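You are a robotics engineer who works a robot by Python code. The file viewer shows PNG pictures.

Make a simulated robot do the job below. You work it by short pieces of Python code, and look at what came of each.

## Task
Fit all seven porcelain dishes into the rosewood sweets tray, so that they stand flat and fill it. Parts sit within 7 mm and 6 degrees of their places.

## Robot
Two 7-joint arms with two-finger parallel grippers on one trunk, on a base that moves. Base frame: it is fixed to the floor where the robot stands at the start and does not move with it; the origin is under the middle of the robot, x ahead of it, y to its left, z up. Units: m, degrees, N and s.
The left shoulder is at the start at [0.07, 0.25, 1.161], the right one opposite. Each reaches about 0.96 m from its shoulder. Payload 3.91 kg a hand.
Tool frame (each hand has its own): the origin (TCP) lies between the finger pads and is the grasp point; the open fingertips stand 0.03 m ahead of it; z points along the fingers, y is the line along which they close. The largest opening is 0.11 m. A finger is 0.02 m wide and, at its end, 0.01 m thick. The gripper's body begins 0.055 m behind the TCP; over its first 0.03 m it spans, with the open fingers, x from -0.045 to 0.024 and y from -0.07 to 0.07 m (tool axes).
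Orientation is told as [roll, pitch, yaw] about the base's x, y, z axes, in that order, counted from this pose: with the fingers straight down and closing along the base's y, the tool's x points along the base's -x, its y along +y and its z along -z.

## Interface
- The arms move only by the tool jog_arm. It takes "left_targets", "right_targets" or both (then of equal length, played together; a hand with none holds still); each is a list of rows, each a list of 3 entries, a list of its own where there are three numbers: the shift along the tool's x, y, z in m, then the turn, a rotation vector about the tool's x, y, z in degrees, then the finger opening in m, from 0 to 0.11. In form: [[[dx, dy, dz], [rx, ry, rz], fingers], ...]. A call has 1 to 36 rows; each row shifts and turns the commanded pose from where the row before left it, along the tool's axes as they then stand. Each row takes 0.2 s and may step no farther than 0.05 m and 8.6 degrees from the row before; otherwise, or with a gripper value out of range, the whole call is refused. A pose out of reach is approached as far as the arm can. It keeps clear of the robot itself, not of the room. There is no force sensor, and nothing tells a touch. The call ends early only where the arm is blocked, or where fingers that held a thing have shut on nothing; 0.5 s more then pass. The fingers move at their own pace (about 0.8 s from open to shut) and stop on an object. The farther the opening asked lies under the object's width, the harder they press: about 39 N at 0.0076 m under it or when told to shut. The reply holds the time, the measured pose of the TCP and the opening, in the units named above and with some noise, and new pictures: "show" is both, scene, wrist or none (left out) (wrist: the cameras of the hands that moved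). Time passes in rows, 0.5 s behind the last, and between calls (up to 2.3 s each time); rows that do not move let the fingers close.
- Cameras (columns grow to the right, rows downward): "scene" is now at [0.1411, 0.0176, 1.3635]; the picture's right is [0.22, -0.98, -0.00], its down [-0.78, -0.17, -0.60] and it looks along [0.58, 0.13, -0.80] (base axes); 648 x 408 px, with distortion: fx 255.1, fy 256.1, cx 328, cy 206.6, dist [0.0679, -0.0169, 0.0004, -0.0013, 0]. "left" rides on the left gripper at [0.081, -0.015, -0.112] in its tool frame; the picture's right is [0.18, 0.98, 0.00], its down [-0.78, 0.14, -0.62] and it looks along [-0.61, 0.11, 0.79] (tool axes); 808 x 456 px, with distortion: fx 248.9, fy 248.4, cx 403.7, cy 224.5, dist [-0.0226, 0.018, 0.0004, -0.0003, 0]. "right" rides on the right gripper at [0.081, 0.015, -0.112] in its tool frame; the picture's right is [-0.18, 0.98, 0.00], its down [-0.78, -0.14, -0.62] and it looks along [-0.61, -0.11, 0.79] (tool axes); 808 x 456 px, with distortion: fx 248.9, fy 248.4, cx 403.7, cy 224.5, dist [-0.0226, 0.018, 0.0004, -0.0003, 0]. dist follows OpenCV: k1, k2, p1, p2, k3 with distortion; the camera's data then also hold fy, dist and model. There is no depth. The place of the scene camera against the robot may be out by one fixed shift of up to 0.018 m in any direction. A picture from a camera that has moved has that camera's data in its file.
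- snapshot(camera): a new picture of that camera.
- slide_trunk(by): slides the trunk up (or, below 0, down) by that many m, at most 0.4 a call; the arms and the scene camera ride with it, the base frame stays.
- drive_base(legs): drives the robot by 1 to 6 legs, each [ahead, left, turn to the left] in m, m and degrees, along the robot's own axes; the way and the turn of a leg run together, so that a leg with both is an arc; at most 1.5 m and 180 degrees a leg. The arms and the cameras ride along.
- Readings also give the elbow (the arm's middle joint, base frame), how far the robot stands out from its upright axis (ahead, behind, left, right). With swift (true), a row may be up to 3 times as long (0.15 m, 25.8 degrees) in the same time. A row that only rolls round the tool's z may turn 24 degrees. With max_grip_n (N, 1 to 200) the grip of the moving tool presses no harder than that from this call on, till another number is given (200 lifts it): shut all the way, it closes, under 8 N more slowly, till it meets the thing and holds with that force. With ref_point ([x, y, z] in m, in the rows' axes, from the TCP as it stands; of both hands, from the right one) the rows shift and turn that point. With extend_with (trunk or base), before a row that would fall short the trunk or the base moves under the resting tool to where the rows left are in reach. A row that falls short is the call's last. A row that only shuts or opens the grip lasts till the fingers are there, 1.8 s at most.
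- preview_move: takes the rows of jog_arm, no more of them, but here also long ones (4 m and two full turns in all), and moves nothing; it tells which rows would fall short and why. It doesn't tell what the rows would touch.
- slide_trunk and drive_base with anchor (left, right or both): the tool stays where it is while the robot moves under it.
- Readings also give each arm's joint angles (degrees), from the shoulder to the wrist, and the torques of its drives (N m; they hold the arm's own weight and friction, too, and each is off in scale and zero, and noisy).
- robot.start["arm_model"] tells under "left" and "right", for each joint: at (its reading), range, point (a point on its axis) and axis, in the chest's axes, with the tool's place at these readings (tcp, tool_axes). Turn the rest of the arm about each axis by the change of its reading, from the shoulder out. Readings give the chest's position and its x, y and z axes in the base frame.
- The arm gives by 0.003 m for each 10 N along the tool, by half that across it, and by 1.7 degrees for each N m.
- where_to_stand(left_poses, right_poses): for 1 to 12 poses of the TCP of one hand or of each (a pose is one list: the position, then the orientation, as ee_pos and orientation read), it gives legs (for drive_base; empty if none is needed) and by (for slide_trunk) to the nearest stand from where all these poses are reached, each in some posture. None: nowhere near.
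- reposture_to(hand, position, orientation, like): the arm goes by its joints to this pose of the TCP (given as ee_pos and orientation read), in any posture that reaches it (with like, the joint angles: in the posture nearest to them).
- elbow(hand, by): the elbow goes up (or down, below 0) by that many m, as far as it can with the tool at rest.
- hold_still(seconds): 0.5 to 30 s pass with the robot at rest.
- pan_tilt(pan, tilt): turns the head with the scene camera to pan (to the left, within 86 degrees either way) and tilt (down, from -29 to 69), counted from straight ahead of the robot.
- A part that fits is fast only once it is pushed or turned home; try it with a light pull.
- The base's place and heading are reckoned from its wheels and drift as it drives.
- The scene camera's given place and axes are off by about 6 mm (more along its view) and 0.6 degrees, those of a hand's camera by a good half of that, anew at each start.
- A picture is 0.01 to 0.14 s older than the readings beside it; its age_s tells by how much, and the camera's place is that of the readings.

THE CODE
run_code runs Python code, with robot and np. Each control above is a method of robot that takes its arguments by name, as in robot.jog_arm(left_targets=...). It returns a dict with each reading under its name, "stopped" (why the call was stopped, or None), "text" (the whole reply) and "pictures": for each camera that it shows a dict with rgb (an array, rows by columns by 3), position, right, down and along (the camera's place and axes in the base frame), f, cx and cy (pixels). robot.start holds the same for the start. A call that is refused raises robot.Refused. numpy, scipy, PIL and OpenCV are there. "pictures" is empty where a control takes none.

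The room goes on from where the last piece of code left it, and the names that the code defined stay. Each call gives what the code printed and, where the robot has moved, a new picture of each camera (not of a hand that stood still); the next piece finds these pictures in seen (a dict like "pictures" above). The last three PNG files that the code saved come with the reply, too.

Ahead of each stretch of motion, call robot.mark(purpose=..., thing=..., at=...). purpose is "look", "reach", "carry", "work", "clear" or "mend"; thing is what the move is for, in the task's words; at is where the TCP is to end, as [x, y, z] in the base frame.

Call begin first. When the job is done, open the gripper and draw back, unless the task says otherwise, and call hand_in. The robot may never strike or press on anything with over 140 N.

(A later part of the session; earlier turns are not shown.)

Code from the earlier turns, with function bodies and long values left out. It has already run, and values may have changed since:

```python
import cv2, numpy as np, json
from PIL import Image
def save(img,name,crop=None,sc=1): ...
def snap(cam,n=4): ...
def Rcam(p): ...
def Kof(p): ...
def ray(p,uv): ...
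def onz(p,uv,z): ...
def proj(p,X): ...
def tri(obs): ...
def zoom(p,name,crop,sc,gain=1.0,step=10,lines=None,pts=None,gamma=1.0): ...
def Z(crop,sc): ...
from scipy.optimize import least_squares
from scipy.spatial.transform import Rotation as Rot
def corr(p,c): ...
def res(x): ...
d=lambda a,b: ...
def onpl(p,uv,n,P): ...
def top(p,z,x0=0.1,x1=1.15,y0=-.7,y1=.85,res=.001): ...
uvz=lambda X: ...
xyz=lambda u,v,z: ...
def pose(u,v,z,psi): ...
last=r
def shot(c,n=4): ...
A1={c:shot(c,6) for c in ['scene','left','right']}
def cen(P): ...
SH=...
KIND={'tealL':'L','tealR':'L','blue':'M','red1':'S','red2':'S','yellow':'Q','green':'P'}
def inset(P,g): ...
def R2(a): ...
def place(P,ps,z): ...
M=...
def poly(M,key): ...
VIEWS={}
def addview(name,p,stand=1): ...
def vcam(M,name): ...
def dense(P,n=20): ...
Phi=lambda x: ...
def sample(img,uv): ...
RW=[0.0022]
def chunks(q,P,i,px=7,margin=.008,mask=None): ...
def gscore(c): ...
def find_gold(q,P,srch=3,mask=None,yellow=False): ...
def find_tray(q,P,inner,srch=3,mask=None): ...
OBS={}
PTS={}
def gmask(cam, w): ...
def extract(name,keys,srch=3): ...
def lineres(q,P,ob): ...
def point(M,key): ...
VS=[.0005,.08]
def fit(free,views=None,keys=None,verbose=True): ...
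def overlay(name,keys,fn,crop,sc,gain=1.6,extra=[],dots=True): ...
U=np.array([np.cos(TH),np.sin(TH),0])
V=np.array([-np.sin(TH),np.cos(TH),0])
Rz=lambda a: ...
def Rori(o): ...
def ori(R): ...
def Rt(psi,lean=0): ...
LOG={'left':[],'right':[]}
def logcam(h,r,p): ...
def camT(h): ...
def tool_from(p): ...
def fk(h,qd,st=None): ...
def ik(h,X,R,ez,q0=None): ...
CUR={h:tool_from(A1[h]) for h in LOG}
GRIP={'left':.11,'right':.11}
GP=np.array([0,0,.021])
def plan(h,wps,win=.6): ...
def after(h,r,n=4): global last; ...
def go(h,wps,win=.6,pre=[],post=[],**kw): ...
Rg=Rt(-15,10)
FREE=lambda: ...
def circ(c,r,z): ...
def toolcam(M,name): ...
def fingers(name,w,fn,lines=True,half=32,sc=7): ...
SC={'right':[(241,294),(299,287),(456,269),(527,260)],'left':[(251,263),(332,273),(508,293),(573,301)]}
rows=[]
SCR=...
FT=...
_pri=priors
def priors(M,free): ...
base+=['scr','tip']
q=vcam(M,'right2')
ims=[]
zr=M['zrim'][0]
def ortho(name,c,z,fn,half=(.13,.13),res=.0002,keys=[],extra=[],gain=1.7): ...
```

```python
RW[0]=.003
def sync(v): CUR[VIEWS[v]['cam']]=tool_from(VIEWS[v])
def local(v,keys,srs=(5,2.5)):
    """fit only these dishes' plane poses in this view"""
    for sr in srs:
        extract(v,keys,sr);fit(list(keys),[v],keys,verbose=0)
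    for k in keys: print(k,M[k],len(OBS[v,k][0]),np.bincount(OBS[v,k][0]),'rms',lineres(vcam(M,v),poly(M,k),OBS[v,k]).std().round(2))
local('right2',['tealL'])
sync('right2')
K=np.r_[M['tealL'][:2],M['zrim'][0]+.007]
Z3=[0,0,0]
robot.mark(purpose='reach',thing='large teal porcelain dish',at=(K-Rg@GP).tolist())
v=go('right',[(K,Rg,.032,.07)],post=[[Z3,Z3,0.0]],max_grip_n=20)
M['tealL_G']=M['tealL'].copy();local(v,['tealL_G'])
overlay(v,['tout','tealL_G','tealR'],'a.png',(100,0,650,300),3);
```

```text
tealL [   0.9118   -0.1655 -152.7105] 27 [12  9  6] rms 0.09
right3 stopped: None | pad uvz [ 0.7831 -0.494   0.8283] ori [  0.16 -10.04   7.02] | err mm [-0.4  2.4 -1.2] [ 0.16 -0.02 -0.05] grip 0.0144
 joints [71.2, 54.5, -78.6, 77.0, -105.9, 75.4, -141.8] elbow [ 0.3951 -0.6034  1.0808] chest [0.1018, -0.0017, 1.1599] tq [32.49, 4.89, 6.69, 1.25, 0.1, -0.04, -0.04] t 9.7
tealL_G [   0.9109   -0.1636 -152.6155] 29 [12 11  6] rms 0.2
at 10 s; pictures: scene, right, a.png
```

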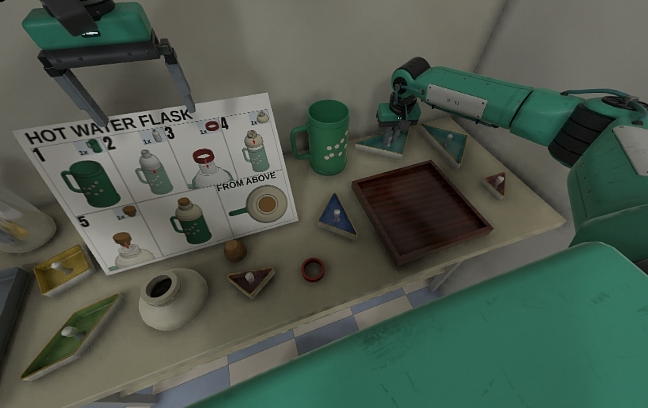

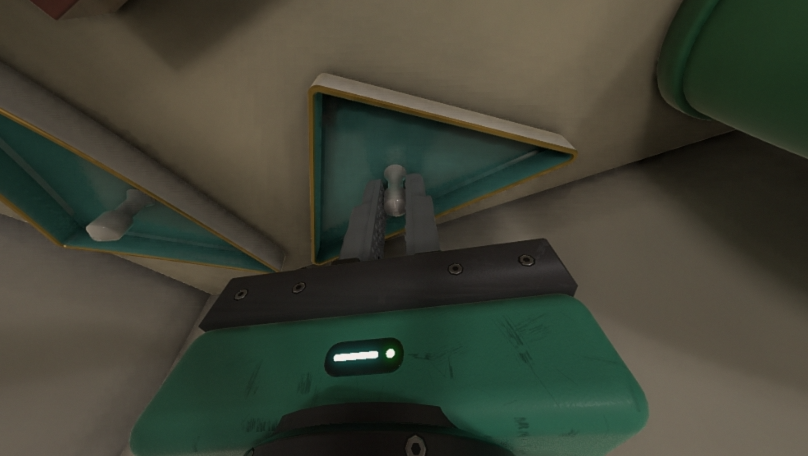

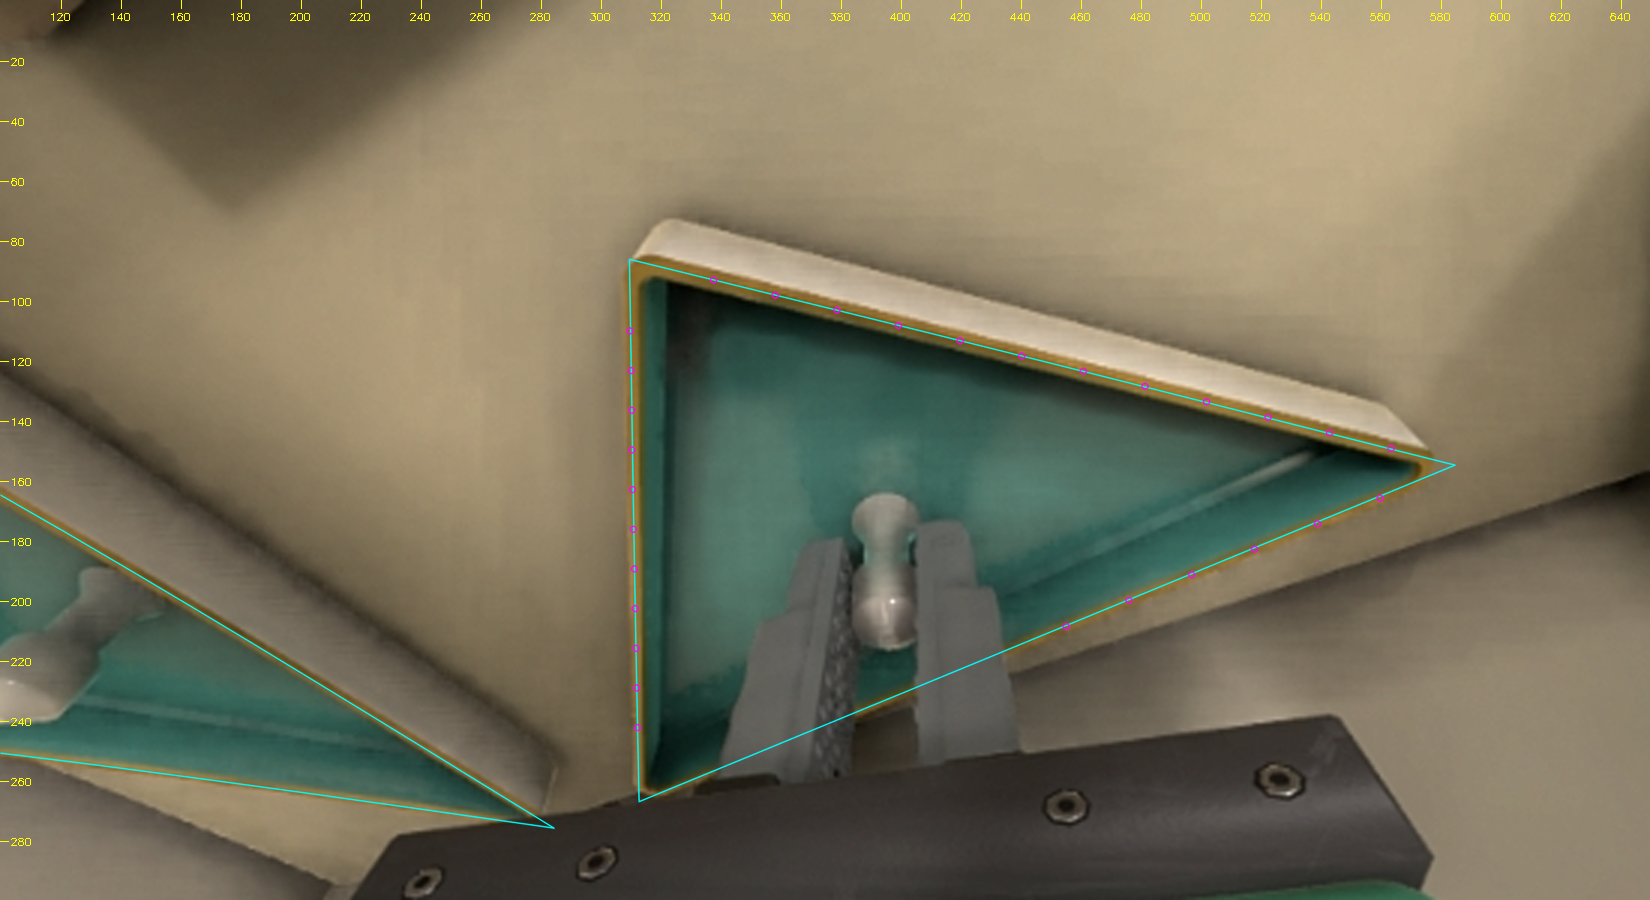

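```python
VS[:]=[.003,.15]
extract('right3',['tealR'],5);PTS['right3',('tout',1)]=np.array([56.,19.5])
fit(['Vright3'],['right3'],['tealR'],verbose=2)
extract('right3',['tealR'],3);fit(['Vright3'],['right3'],['tealR'],verbose=2)
local('right3',['tealL_G']);print(M['tealL'])
print([x[0] for x in LOG['right']],[np.degrees(Rot.from_matrix(x[1]@camT('right')[1].T).as_rotvec()) for x in LOG['right']])
print(last['right_ee_pos'],CUR['right'][0],fk('right',last['right_joint angles'])[0])
print(fk('right',[74.8, 57.0, -77.7, 80.5, -104.2, 80.2, -141.9])[0],VIEWS['right2']['cmd'][0],tool_from(VIEWS['right2'])[0])
```

```text
Vright3 [-0.5  0.   0.3] [-0.06 -0.01  0.03] +- [0.8 0.7 1. ] [0.12 0.14 0.12]
right3 {'tealR': (27, 0.33)}
Vright3 [-0.4  0.   0.3] [-0.07 -0.01  0.04] +- [0.8 0.7 1. ] [0.12 0.14 0.12]
right3 {'tealR': (27, 0.29)}
tealL_G [   0.9111   -0.164  -152.6659] 29 [12 11  6] rms 0.18
[   0.9118   -0.1655 -152.7105]
[array([ 0.0804,  0.0153, -0.1128]), array([ 0.0792,  0.0138, -0.1103]), array([ 0.0789,  0.0144, -0.1123]), array([ 0.0811,  0.0153, -0.1126])] [array([-0.1452, -0.1665, -0.0857]), array([ 0.0267,  0.0107, -0.0206]), array([ 0.0642, -0.0045,  0.0301]), array([0.0543, 0.1603, 0.0761])]
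[0.9087, -0.1639, 0.8488] [ 0.9082 -0.166   0.8502] [ 0.9048 -0.1635  0.8523]
[ 0.8979 -0.1718  0.9003] [ 0.9027 -0.1714  0.895 ] [ 0.9014 -0.1719  0.8968]
at 10 s; pictures: none, as the robot has not moved
```

```python
VS[:]=[.0006,.08]
p=shot('right',2);print(p['position'],VIEWS['right3']['position'],p['along'],VIEWS['right3']['along'])
# layout in tray axes (a: far, b: left), unit side; angle = apex direction / edge direction
LAY={'tealL':(0,-1/3,90),'tealR':(1/3,0,180),'blue':(-1/3,1/3,135),'red2':(.25,.5-1/12,-90),'yellow':(0,.25,45),'red1':(-1/6,0,0),'green':(-.375,-.125,90)}
def target(k,Ls=None):
    a,b,t=LAY[k];Ls=Ls or M['tin'][0]-.001
    return np.r_[M['tray'][:2]+R2(M['tray'][2])@np.array([a,b])*Ls,M['tray'][2]+t]
def outer(k,ps,z): return place(inset(SH[KIND[k]]*M['L'][0],M['g'][0]-.0015),ps,z)
ortho('right1',M['tray'],M['ztray'][0],'a.png',(.14,.14),.0003,['tin'],[outer(k,target(k),.828) for k in LAY])
HELD={}
def hold(v,key):
    # dish frame (origin: rim centre) in the nominal tool frame
    x,R=toolv(v);HELD[VIEWS[v]['cam']]=(R.T@(np.r_[M[key][:2],M['zrim'][0]]-x),R.T@Rz(M[key][2]));print('held',HELD[VIEWS[v]['cam']][0])
def toolv(v):
    q=vcam(M,v);tc=toolcam(M,v);R=Rcam(q)@Rcam(tc).T;return q['position']-R@tc['position'],R
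def for_dish(h,ps,z):
    t,Rd=HELD[h];R=Rz(ps[2])@Rd.T;return np.r_[ps[:2],z]-R@t+R@GP,R
hold('right3','tealL_G')
T=target('tealL');zt=M['ztray'][0];x,R=CUR['right'];c0=x+R@GP
Xh,Rh=for_dish('right',T,zt+.021+.008);up=np.array([0,0,1.])
wps=[(c0+up*.05-U*.012,R,0,.1),(c0+up*.065-U*.07,Rz(-14)@R,0,.2),(Xh+up*.025,Rh,0,.2),(Xh,Rh,0,.06)]
print(plan('right',wps)[2],T)
```

```text
[ 0.8079 -0.1614  0.9453] [ 0.8079 -0.1614  0.9453] [ 0.7406 -0.0165 -0.6717] [ 0.7406 -0.0165 -0.6717]
held [ 0.0016 -0.0004  0.0266]
[[   0.7812   -0.4964    0.8349  -15.        0.    ]
 [   0.7777   -0.4964    0.8496  -15.        0.    ]
 [   0.7721   -0.4964    0.8675  -15.3453    0.    ]
 [   0.7561   -0.4964    0.8815  -18.5833    0.    ]
 [   0.7288   -0.4965    0.8899  -25.3349    0.    ]
 [   0.7044   -0.4974    0.8936  -32.9852    0.    ]
 [   0.6857   -0.499     0.8935  -40.7892    0.    ]
 [   0.6679   -0.5008    0.8928  -48.6178    0.    ]
 [   0.6501   -0.5025    0.8921  -56.4468    0.    ]
 [   0.6323   -0.5043    0.8914  -64.2761    0.    ]
 [   0.6145   -0.506     0.8907  -72.1058    0.    ]
 [   0.5966   -0.5078    0.89    -79.9358    0.    ]
 [   0.5788   -0.5095    0.8894  -87.7659    0.    ]
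 [   0.561    -0.5113    0.8887  -95.5962    0.    ]
 [   0.5435   -0.513     0.8878 -103.3142    0.    ]
 [   0.5307   -0.5143    0.8841 -108.9041    0.    ]
 [   0.5273   -0.5146    0.8748 -110.4333    0.    ]
 [   0.5272   -0.5146    0.8657 -110.4679    0.    ]
 [   0.5272   -0.5146    0.8624 -110.4679    0.    ]] [  0.6817  -0.2778 111.9802]
at 10 s; pictures: a.png
```

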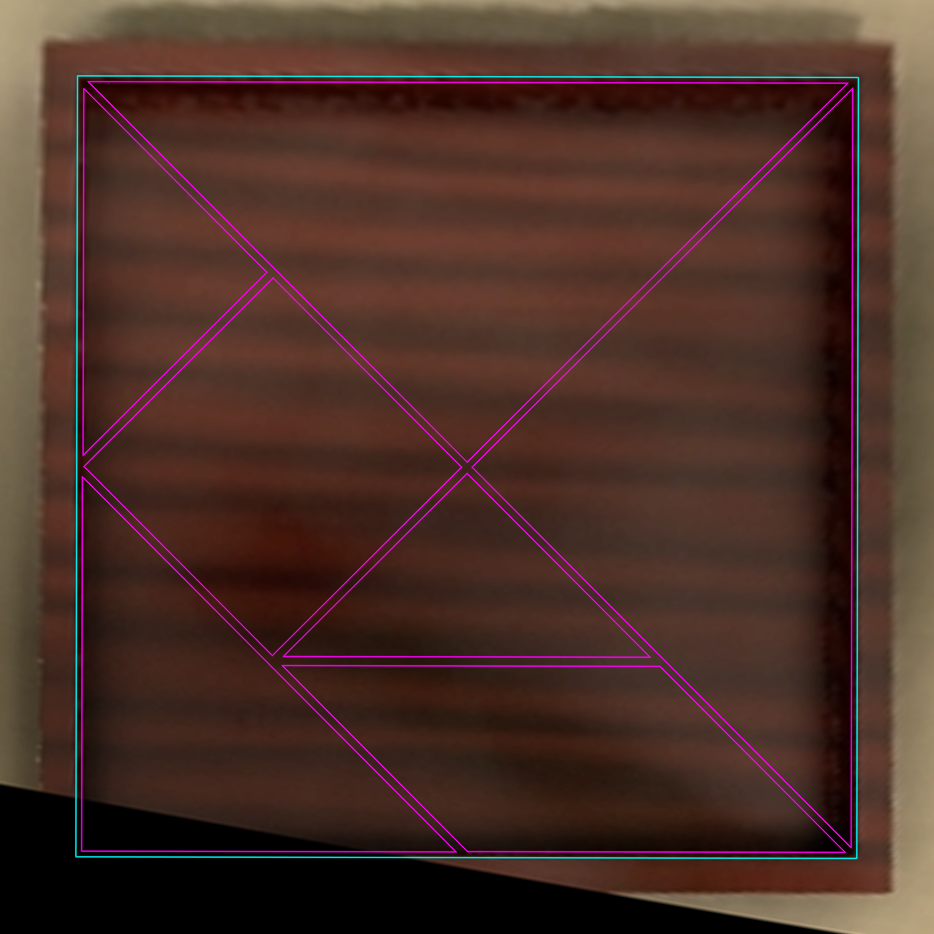

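```python
Xh=Xh+V*.004
wps=[(c0+up*.05-U*.012,R,0,.1),(c0+up*.065-U*.07,Rz(-14)@R,0,.2),(Xh+up*.025,Rh,0,.2),(Xh,Rh,0,.06)]
Xf,Rf=for_dish('right',T,M['zrim'][0]+.006)
robot.mark(purpose='carry',thing='large teal porcelain dish',at=(Xf-Rf@GP).tolist())
v=go('right',wps)
def heldpoly(v,g=None,dz=0,k=None):
    h=VIEWS[v]['cam'];x,R=toolv(v);t,Rd=HELD[h];P=place(inset(SH[KIND[k or NOW]]*M['L'][0],M['g'][0] if g is None else g),np.zeros(3),dz);return (P@Rd.T+t)@R.T+x
NOW='tealL'
overlay(v,['tin','tout'],'a.png',(0,0,808,330),2,extra=[heldpoly(v)]);
```

```text
clock: 11.3
left_ee_pos: [0.5882, 0.3027, 1.1356]
left_orientation: [0.2, 0.1, 22.2]
left_grip_width: 0.1098
left_joint angles: [92.8, 26.9, -68.5, 96.3, -84.8, 112.4, -109.1]
left_joint torques: [23.67, -1.54, 9.12, 0.71, 0.22, 0.08, 0.43]
left_elbow: [0.3406, 0.546, 1.1842]
right_ee_pos: [0.8609, -0.1813, 0.908]
right_orientation: [0.2, -9.8, -2.7]
right_grip_width: 0.0
right_joint angles: [73.9, 61.9, -76.7, 90.2, -105.3, 82.7, -127.1]
right_joint torques: [28.5, 3.92, 7.63, 1.19, 0.03, 0.05, -0.05]
right_elbow: [0.5685, -0.4511, 1.1054]
right joints allow a turn about the tool's z of: [300.0, -40.0]
trunk travel left (down, up): [-0.595, 0.345]
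robot x, y, heading: [0.0985, -0.0002, 21.8]
stands out: [0.679, 0.29, 0.493, 0.67]
chest position: [0.1018, -0.0015, 1.1599]
chest axes: [[0.9263, 0.3768, -0.0046], [-0.3768, 0.9263, 0.001], [0.0046, 0.0008, 1.0]]
head pan, tilt: [-19.9, 52.1]
stopped in row 5 (right hand): the held thing left the tool; the commanded pose is now the measured one
right4 stopped: stopped in row 5 (right hand): the held thing left the tool; the commanded pose is now the measured one | pad uvz [ 0.734  -0.4936  0.8875] ori [ 0.33 -9.9  -2.79] | err mm [181.7  89.9  25.1] [ 0.28  0.03 85.61] grip 0.0
 joints [73.9, 61.9, -76.7, 90.2, -105.3, 82.7, -127.1] elbow [ 0.357  -0.6318  1.1054] chest [0.1018, -0.0015, 1.1599] tq [28.5, 3.92, 7.63, 1.19, 0.03, 0.05, -0.05] t 11.3
at 11 s; pictures: scene, right, a.png
```

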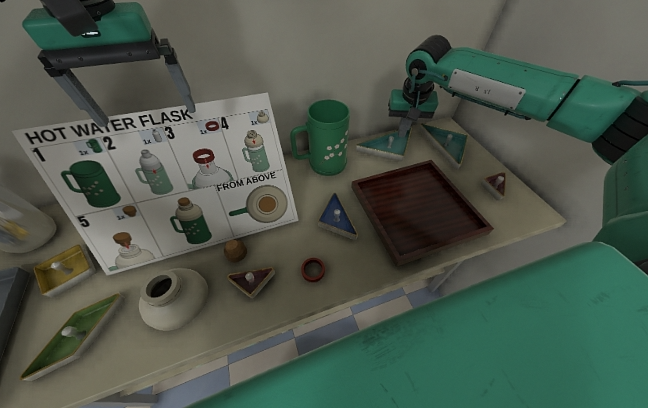

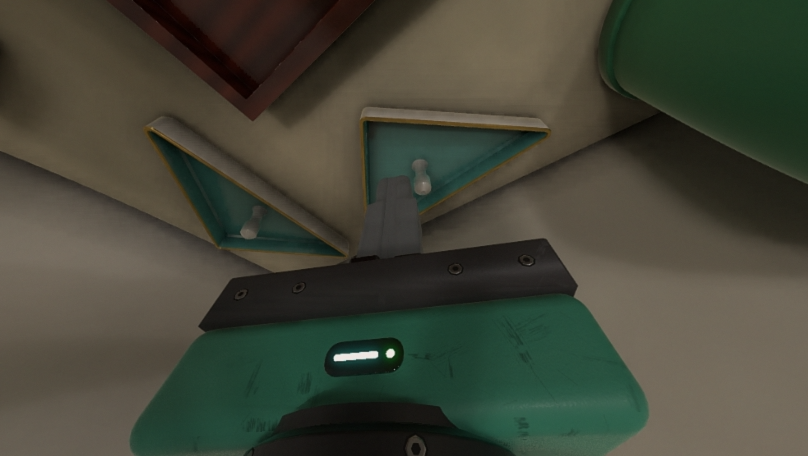

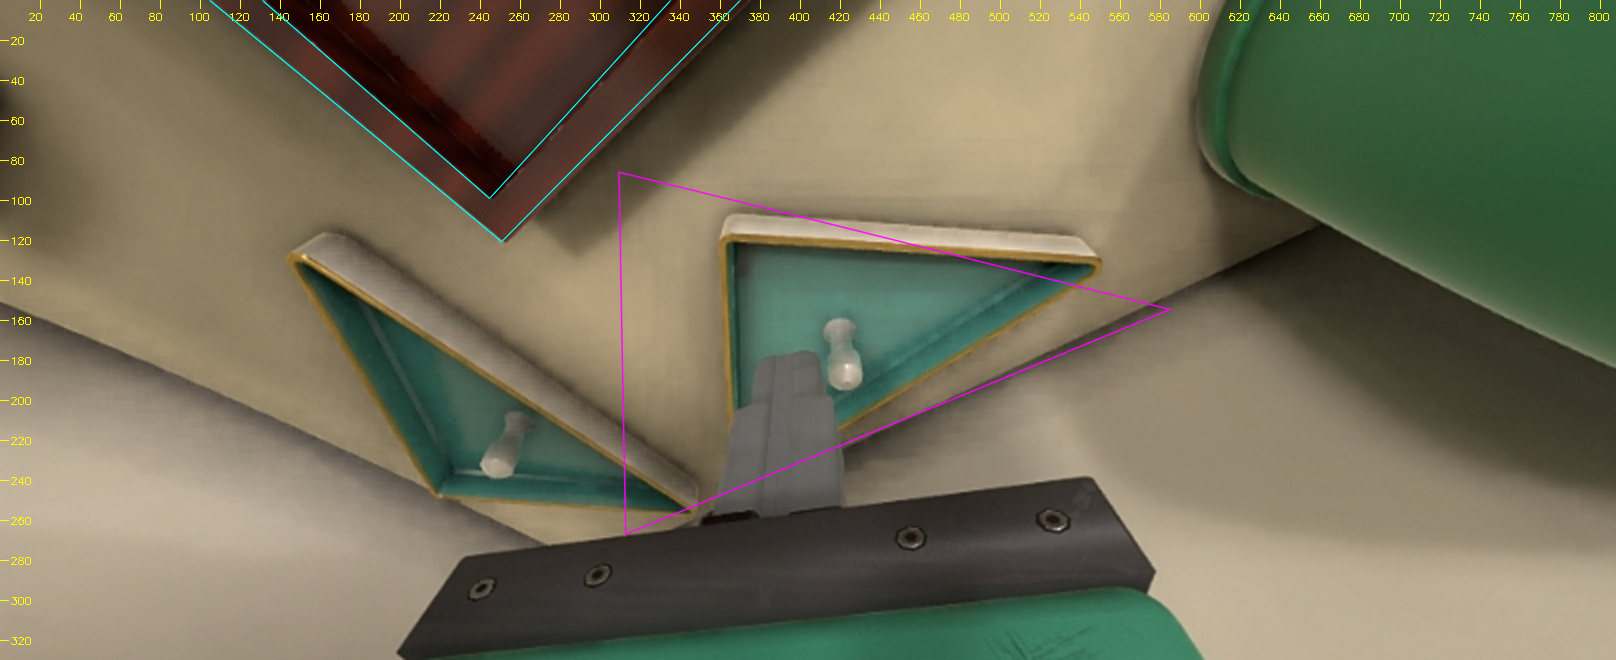

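```python
sync('right4');GRIP['right']=0.
M['tealL_B']=M['tealL'].copy()
extract('right4',['tin','tout','tealR'],3);fit(['Vright4'],['right4'],['tin','tout','tealR'],verbose=2)
local('right4',['tealL_B'],(8,4,2.5));print(uvz(np.r_[M['tealL_B'][:2]-M['tealL_G'][:2],0]),M['tealL_B'][2]-M['tealL_G'][2])
q=vcam(M,'right3');zr=M['zrim'][0];tc=toolcam(M,'right3')
L1=[proj(q,circ(M['tealL_G'],.008,zr+z)) for z in (-.018,.004,.014)]+[(proj(tc,[[.01,sg*.0082,-.03],[.01,sg*.0082,.03],[-.01,sg*.0082,.03],[-.01,sg*.0082,-.03]]),(255,0,255)) for sg in(1,-1)]
Image.fromarray(np.hstack([zoom(q,None,(350,150,440,250),9,2.2),zoom(q,None,(350,150,440,250),9,2.2,lines=L1)])).save('a.png')
zoom(VIEWS['right4'],'b.png',(340,90,570,270),6,2);
```

```text
Vright4 [-0.2  0.  -0.8] [-0.05 -0.12  0.  ] +- [0.3 0.4 0.4] [0.06 0.06 0.07]
right4 {'tin': (9, 0.12), 'tout': (4, 0.16), 'tealR': (30, 0.15)}
tealL_B [   0.9038   -0.1667 -152.5832] 26 [12  6  8] rms 0.11
[-0.0078  0.0003  0.    ] 0.08263820374929765
at 11 s; pictures: a.png, b.png
```

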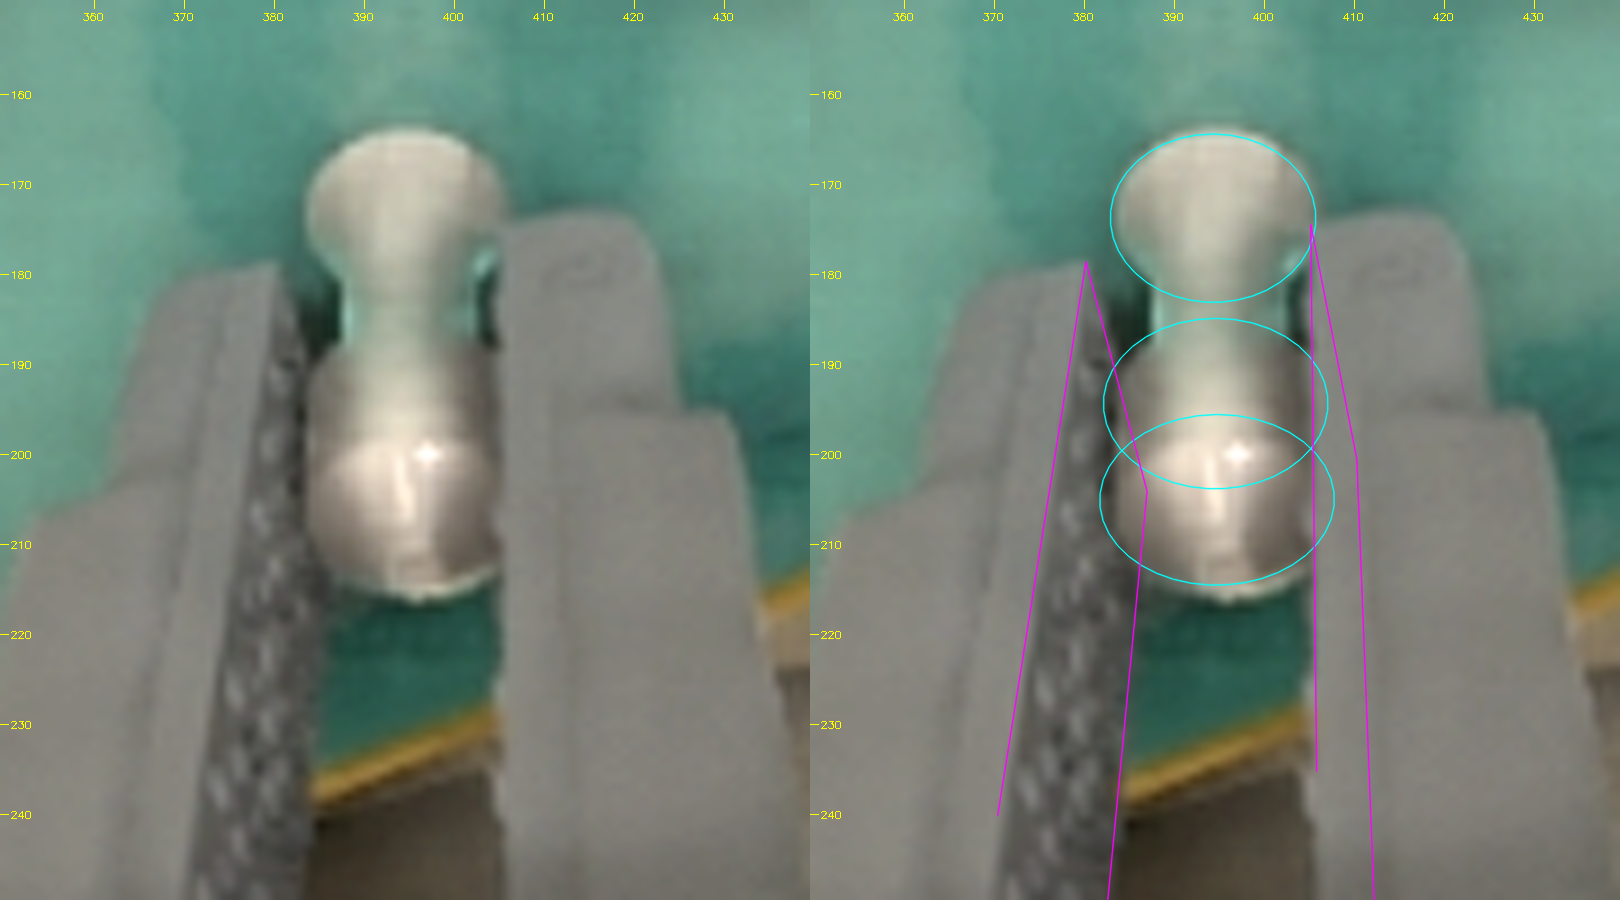

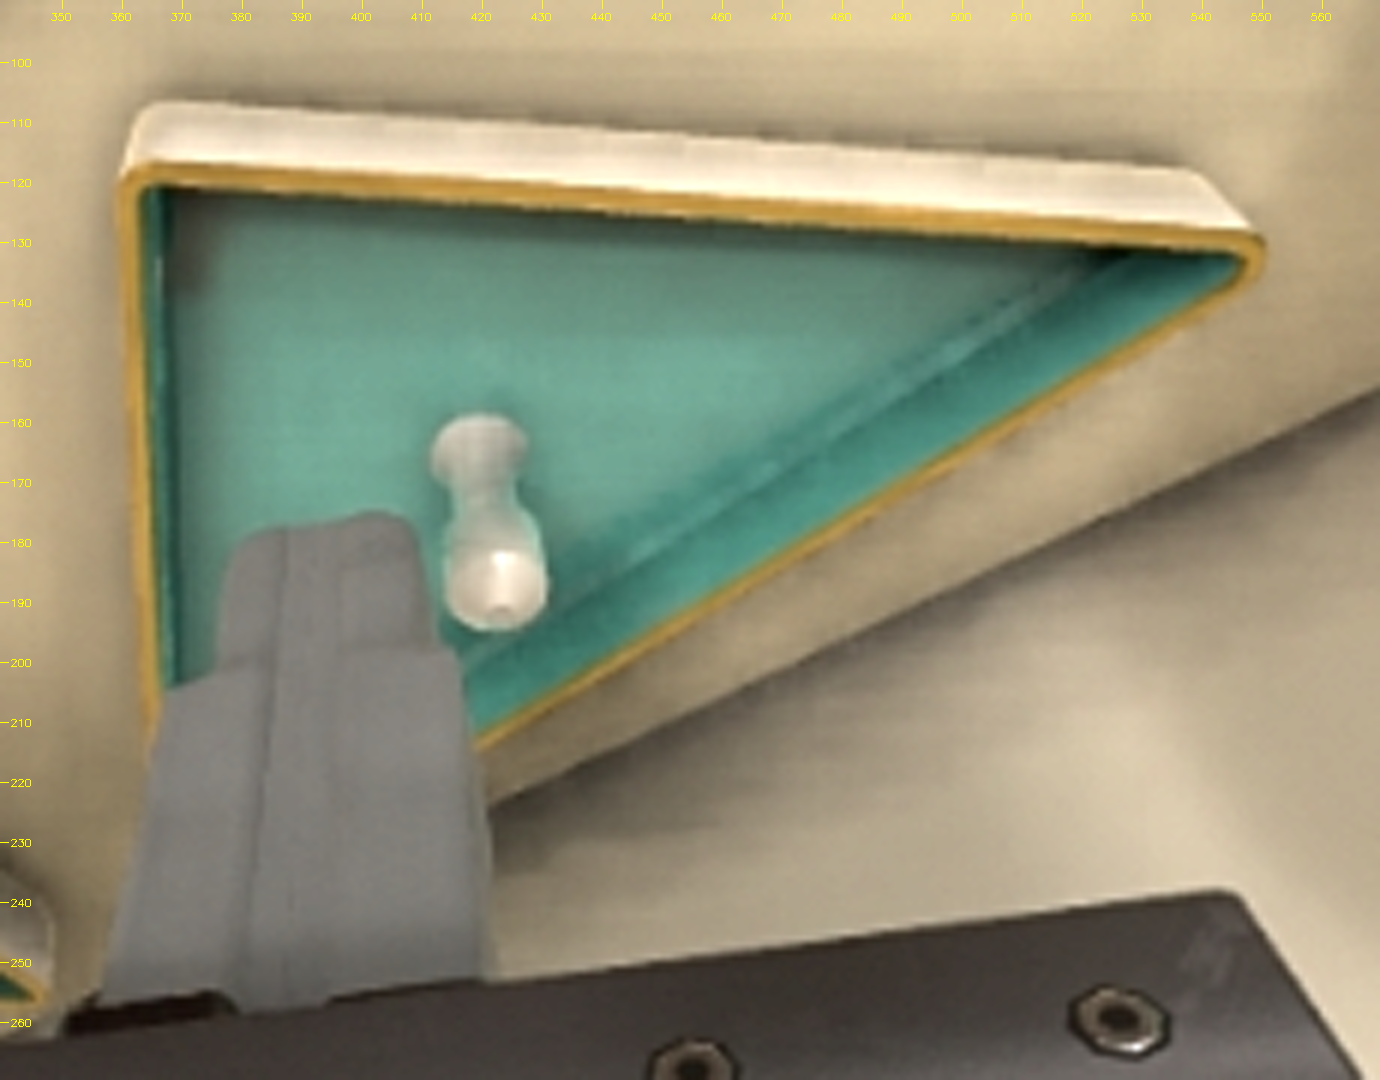

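```python
Rg=Rt(-23,10);zr=M['zrim'][0]
K=np.r_[M['tealL_B'][:2],zr+.009]+Rg[:,2]*.008
GRIP['right']=.034
robot.mark(purpose='mend',thing='large teal porcelain dish',at=(K-Rg@GP).tolist())
v=go('right',[(K-Rg[:,2]*.05,Rg,.034,.08),(K,Rg,.034,.06)],post=[[Z3,Z3,0.0]],max_grip_n=200)
M['tealL_G']=M['tealL_B'].copy();OBS.pop(('right3','tealL_G'));local(v,['tealL_G']);hold(v,'tealL_G')
overlay(v,['tout','tealL_G','tealR'],'a.png',(200,40,620,300),4);
```

```text
right5 stopped: None | pad uvz [ 0.7756 -0.4955  0.8239] ori [-0.16 -9.89 -0.8 ] | err mm [-0.1 -0.6  0.3] [-0.16  0.12  0.07] grip 0.0143
 joints [70.3, 54.9, -78.1, 78.2, -107.6, 76.4, -132.9] elbow [ 0.3926 -0.6017  1.0813] chest [0.1014, -0.0017, 1.1599] tq [31.14, 4.93, 6.53, 1.12, -0.07, -0.1, -0.01] t 13.9
tealL_G [   0.904    -0.1678 -152.371 ] 28 [12 10  6] rms 0.35
held [ 0.0013 -0.0005  0.0222]
at 14 s; pictures: scene, right, a.png
```

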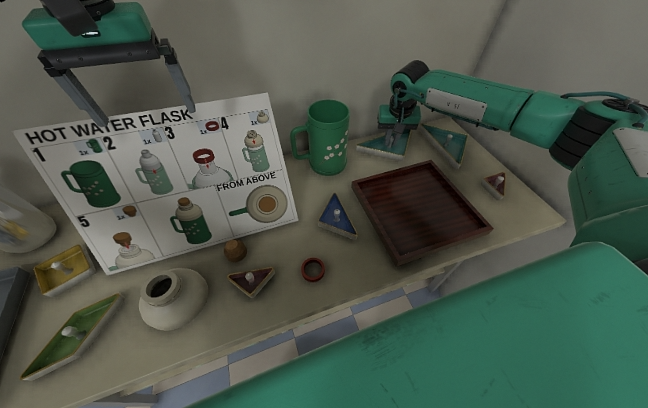

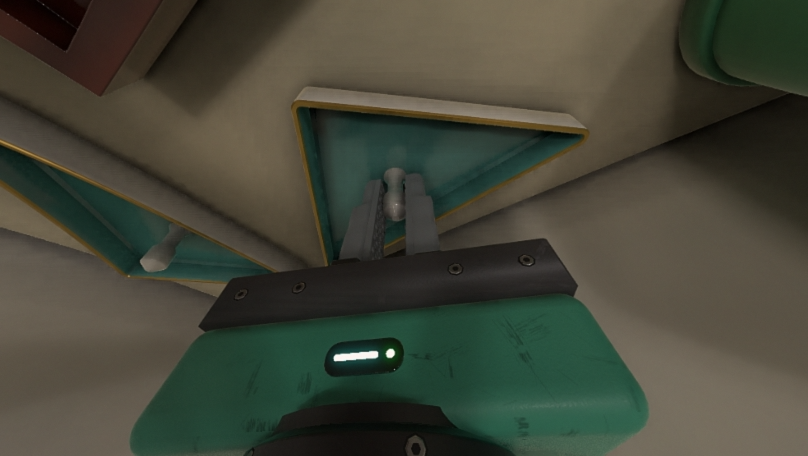

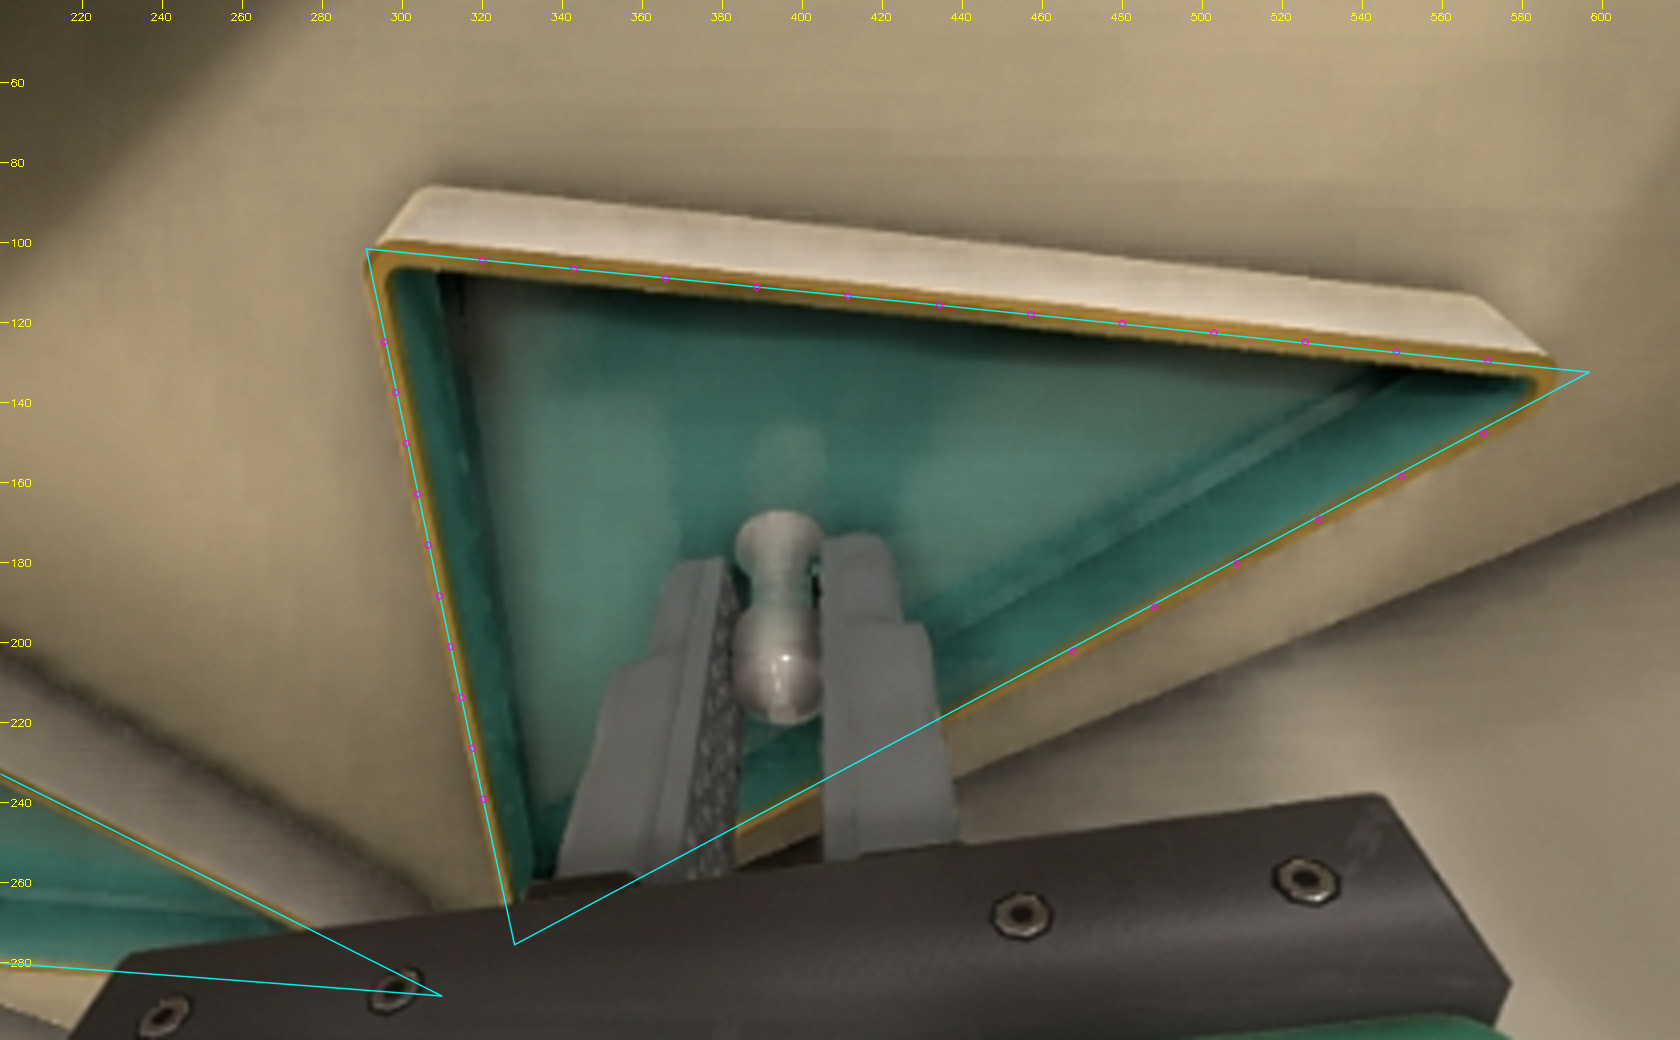

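```python
def heldfit(v,srs=(4,2.5),tilt=.5,show=True):
    """6-dof refit of the held dish in this view"""
    h=VIEWS[v]['cam'];q=vcam(M,v);t0,R0_=HELD[h];x=np.zeros(6)
    for sr in srs:
        o=find_gold(q,heldpoly(v),sr,q['mask'],NOW=='yellow');uv=np.array([a[1] for a in o]);d_=ray(q,uv)@Rcam(q);ob=(np.array([a[0] for a in o]),uv,d_/d_[:,2:])
        def f(x):
            HELD[h]=(t0+x[:3]*1e-3,Rot.from_rotvec(x[3:],degrees=True).as_matrix()@R0_)
            return np.r_[lineres(q,heldpoly(v),ob)/.4,x[:3]/[3,1,3],x[3:]/[tilt,tilt*3,5]]
        o=least_squares(f,x,loss='soft_l1');x=o.x;e=f(x)
    xw,Rw=toolv(v);t,Rd=HELD[h];c=xw+Rw@t;Rn=Rw@Rd
    if show: print('held change mm/deg',x.round(2),np.bincount(ob[0]),'rms',(e[:-6].std()*.4).round(2),'| dish',c,'yaw',np.degrees(np.arctan2(Rn[1,0],Rn[0,0])).round(2),'tilt uv',np.degrees(uvz(Rn[:,2])[:2]).round(2))
    return np.r_[c[:2],np.degrees(np.arctan2(Rn[1,0],Rn[0,0]))],c[2]
heldfit('right5')
x,R=CUR['right'];c0=x+R@GP
Xf,Rf=for_dish('right',T,M['zrim'][0]+.006)
robot.mark(purpose='carry',thing='large teal porcelain dish',at=(Xf-Rf@GP).tolist())
v=go('right',[(c0+up*.015,R,0,.03)])
heldfit(v,(8,4,2.5))
overlay(v,['tout','tealR'],'a.png',(200,40,620,300),4,extra=[heldpoly(v)]);
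```

```text
held change mm/deg [ 0.19  0.36 -1.02 -0.1   0.05 -0.1 ] [12 10  6] rms 0.06 | dish [ 0.9037 -0.1674  0.8235] yaw -152.25 tilt uv [ 0.02 -0.1 ]
right6 stopped: None | pad uvz [ 0.7747 -0.4946  0.838 ] ori [-0.12 -9.86 -0.88] | err mm [-1.3 -0.1 -0.6] [-0.12  0.14 -0.  ] grip 0.0145
 joints [71.3, 55.4, -77.7, 79.2, -107.1, 78.0, -132.8] elbow [ 0.3881 -0.6078  1.0854] chest [0.1018, -0.0017, 1.1599] tq [33.14, 4.97, 7.53, 1.83, -0.1, -0.09, -0.01] t 15.2
held change mm/deg [ 0.05  0.18 -0.    0.14  0.18  0.07] [12 10  6] rms 0.13 | dish [ 0.9024 -0.1668  0.8376] yaw -152.42 tilt uv [ 0.24 -0.1 ]
at 15 s; pictures: scene, right, a.png
```

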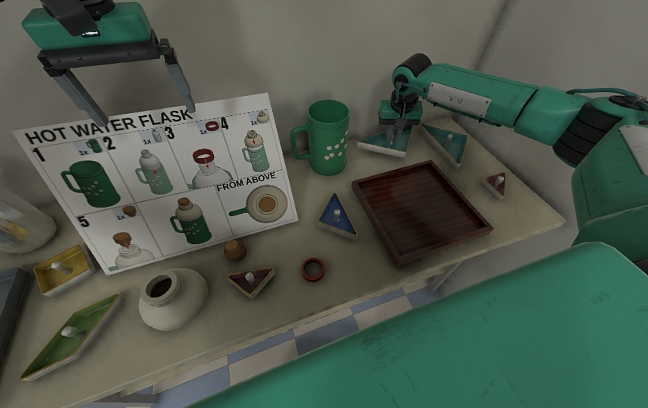

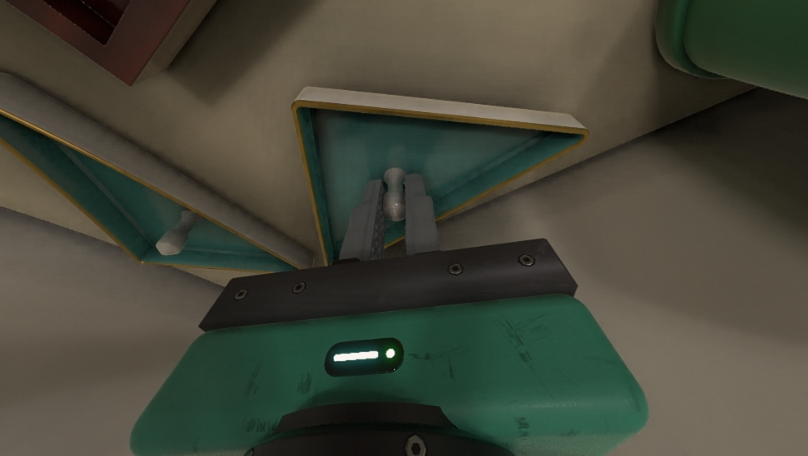

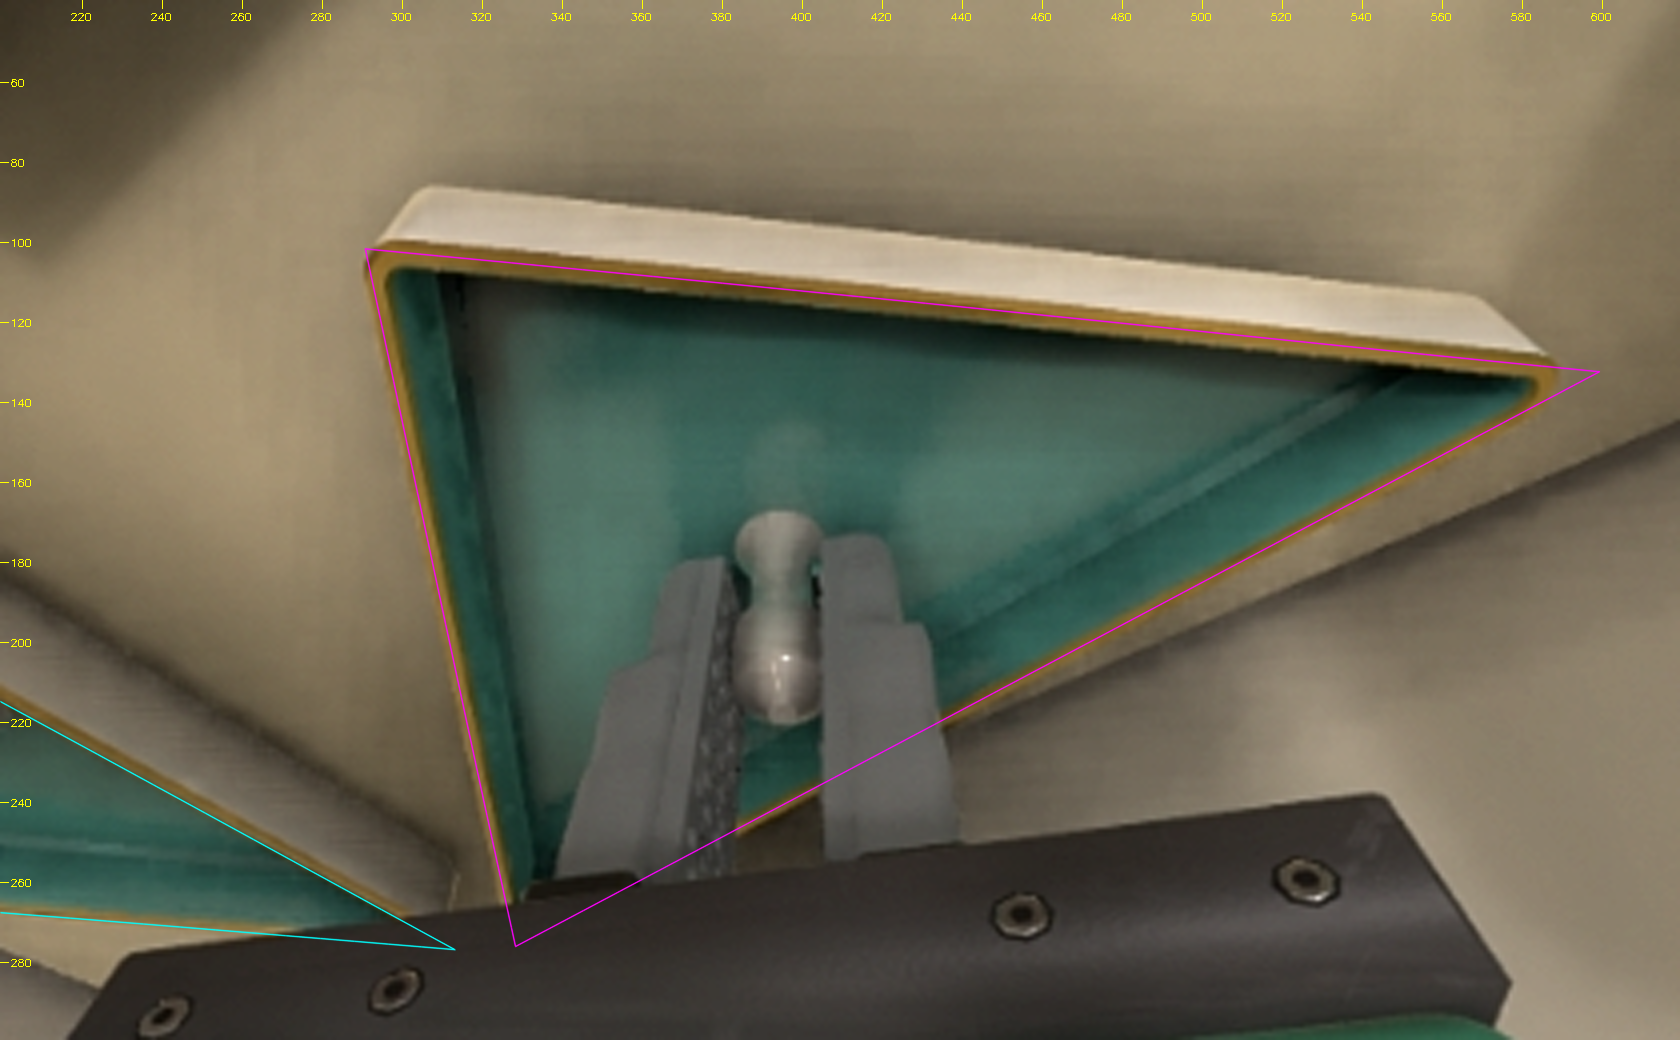

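```python
heldfit('right5',show=False)
x,R=CUR['right'];c0=x+R@GP
T=target('tealL');Xh,Rh=for_dish('right',T,zt+.021+.007);Xh=Xh+V*.004
wps=[(c0+up*.028-U*.008,R,0,.06),(c0+up*.036-U*.06,Rz(-12)@R,0,.12),(Xh+up*.014,Rh,0,.14),(Xh,Rh,0,.05)]
v=go('right',wps)
heldfit(v)
overlay(v,['tin','tout'],'a.png',(0,0,808,330),2,extra=[heldpoly(v)]);
```

```text
right7 stopped: None | pad uvz [ 0.5259 -0.5115  0.8556] ori [ -0.19 -10.16 -96.53] | err mm [-0.3 -0.5 -0.5] [-0.06  0.02 -0.  ] grip 0.0145
 joints [61.5, 80.8, -73.9, 117.3, -103.8, 90.5, -24.4] elbow [ 0.2337 -0.6798  1.13  ] chest [0.1009, -0.0031, 1.1591] tq [16.61, 7.88, 6.25, 1.69, -0.05, 0.23, 0.04] t 19.5
held change mm/deg [-0.    0.4  -0.02 -0.11 -0.19  0.08] [12 10  6] rms 0.19 | dish [ 0.6802 -0.2747  0.8551] yaw 111.92 tilt uv [0.02 0.27]
at 19 s; pictures: scene, right, a.png
```

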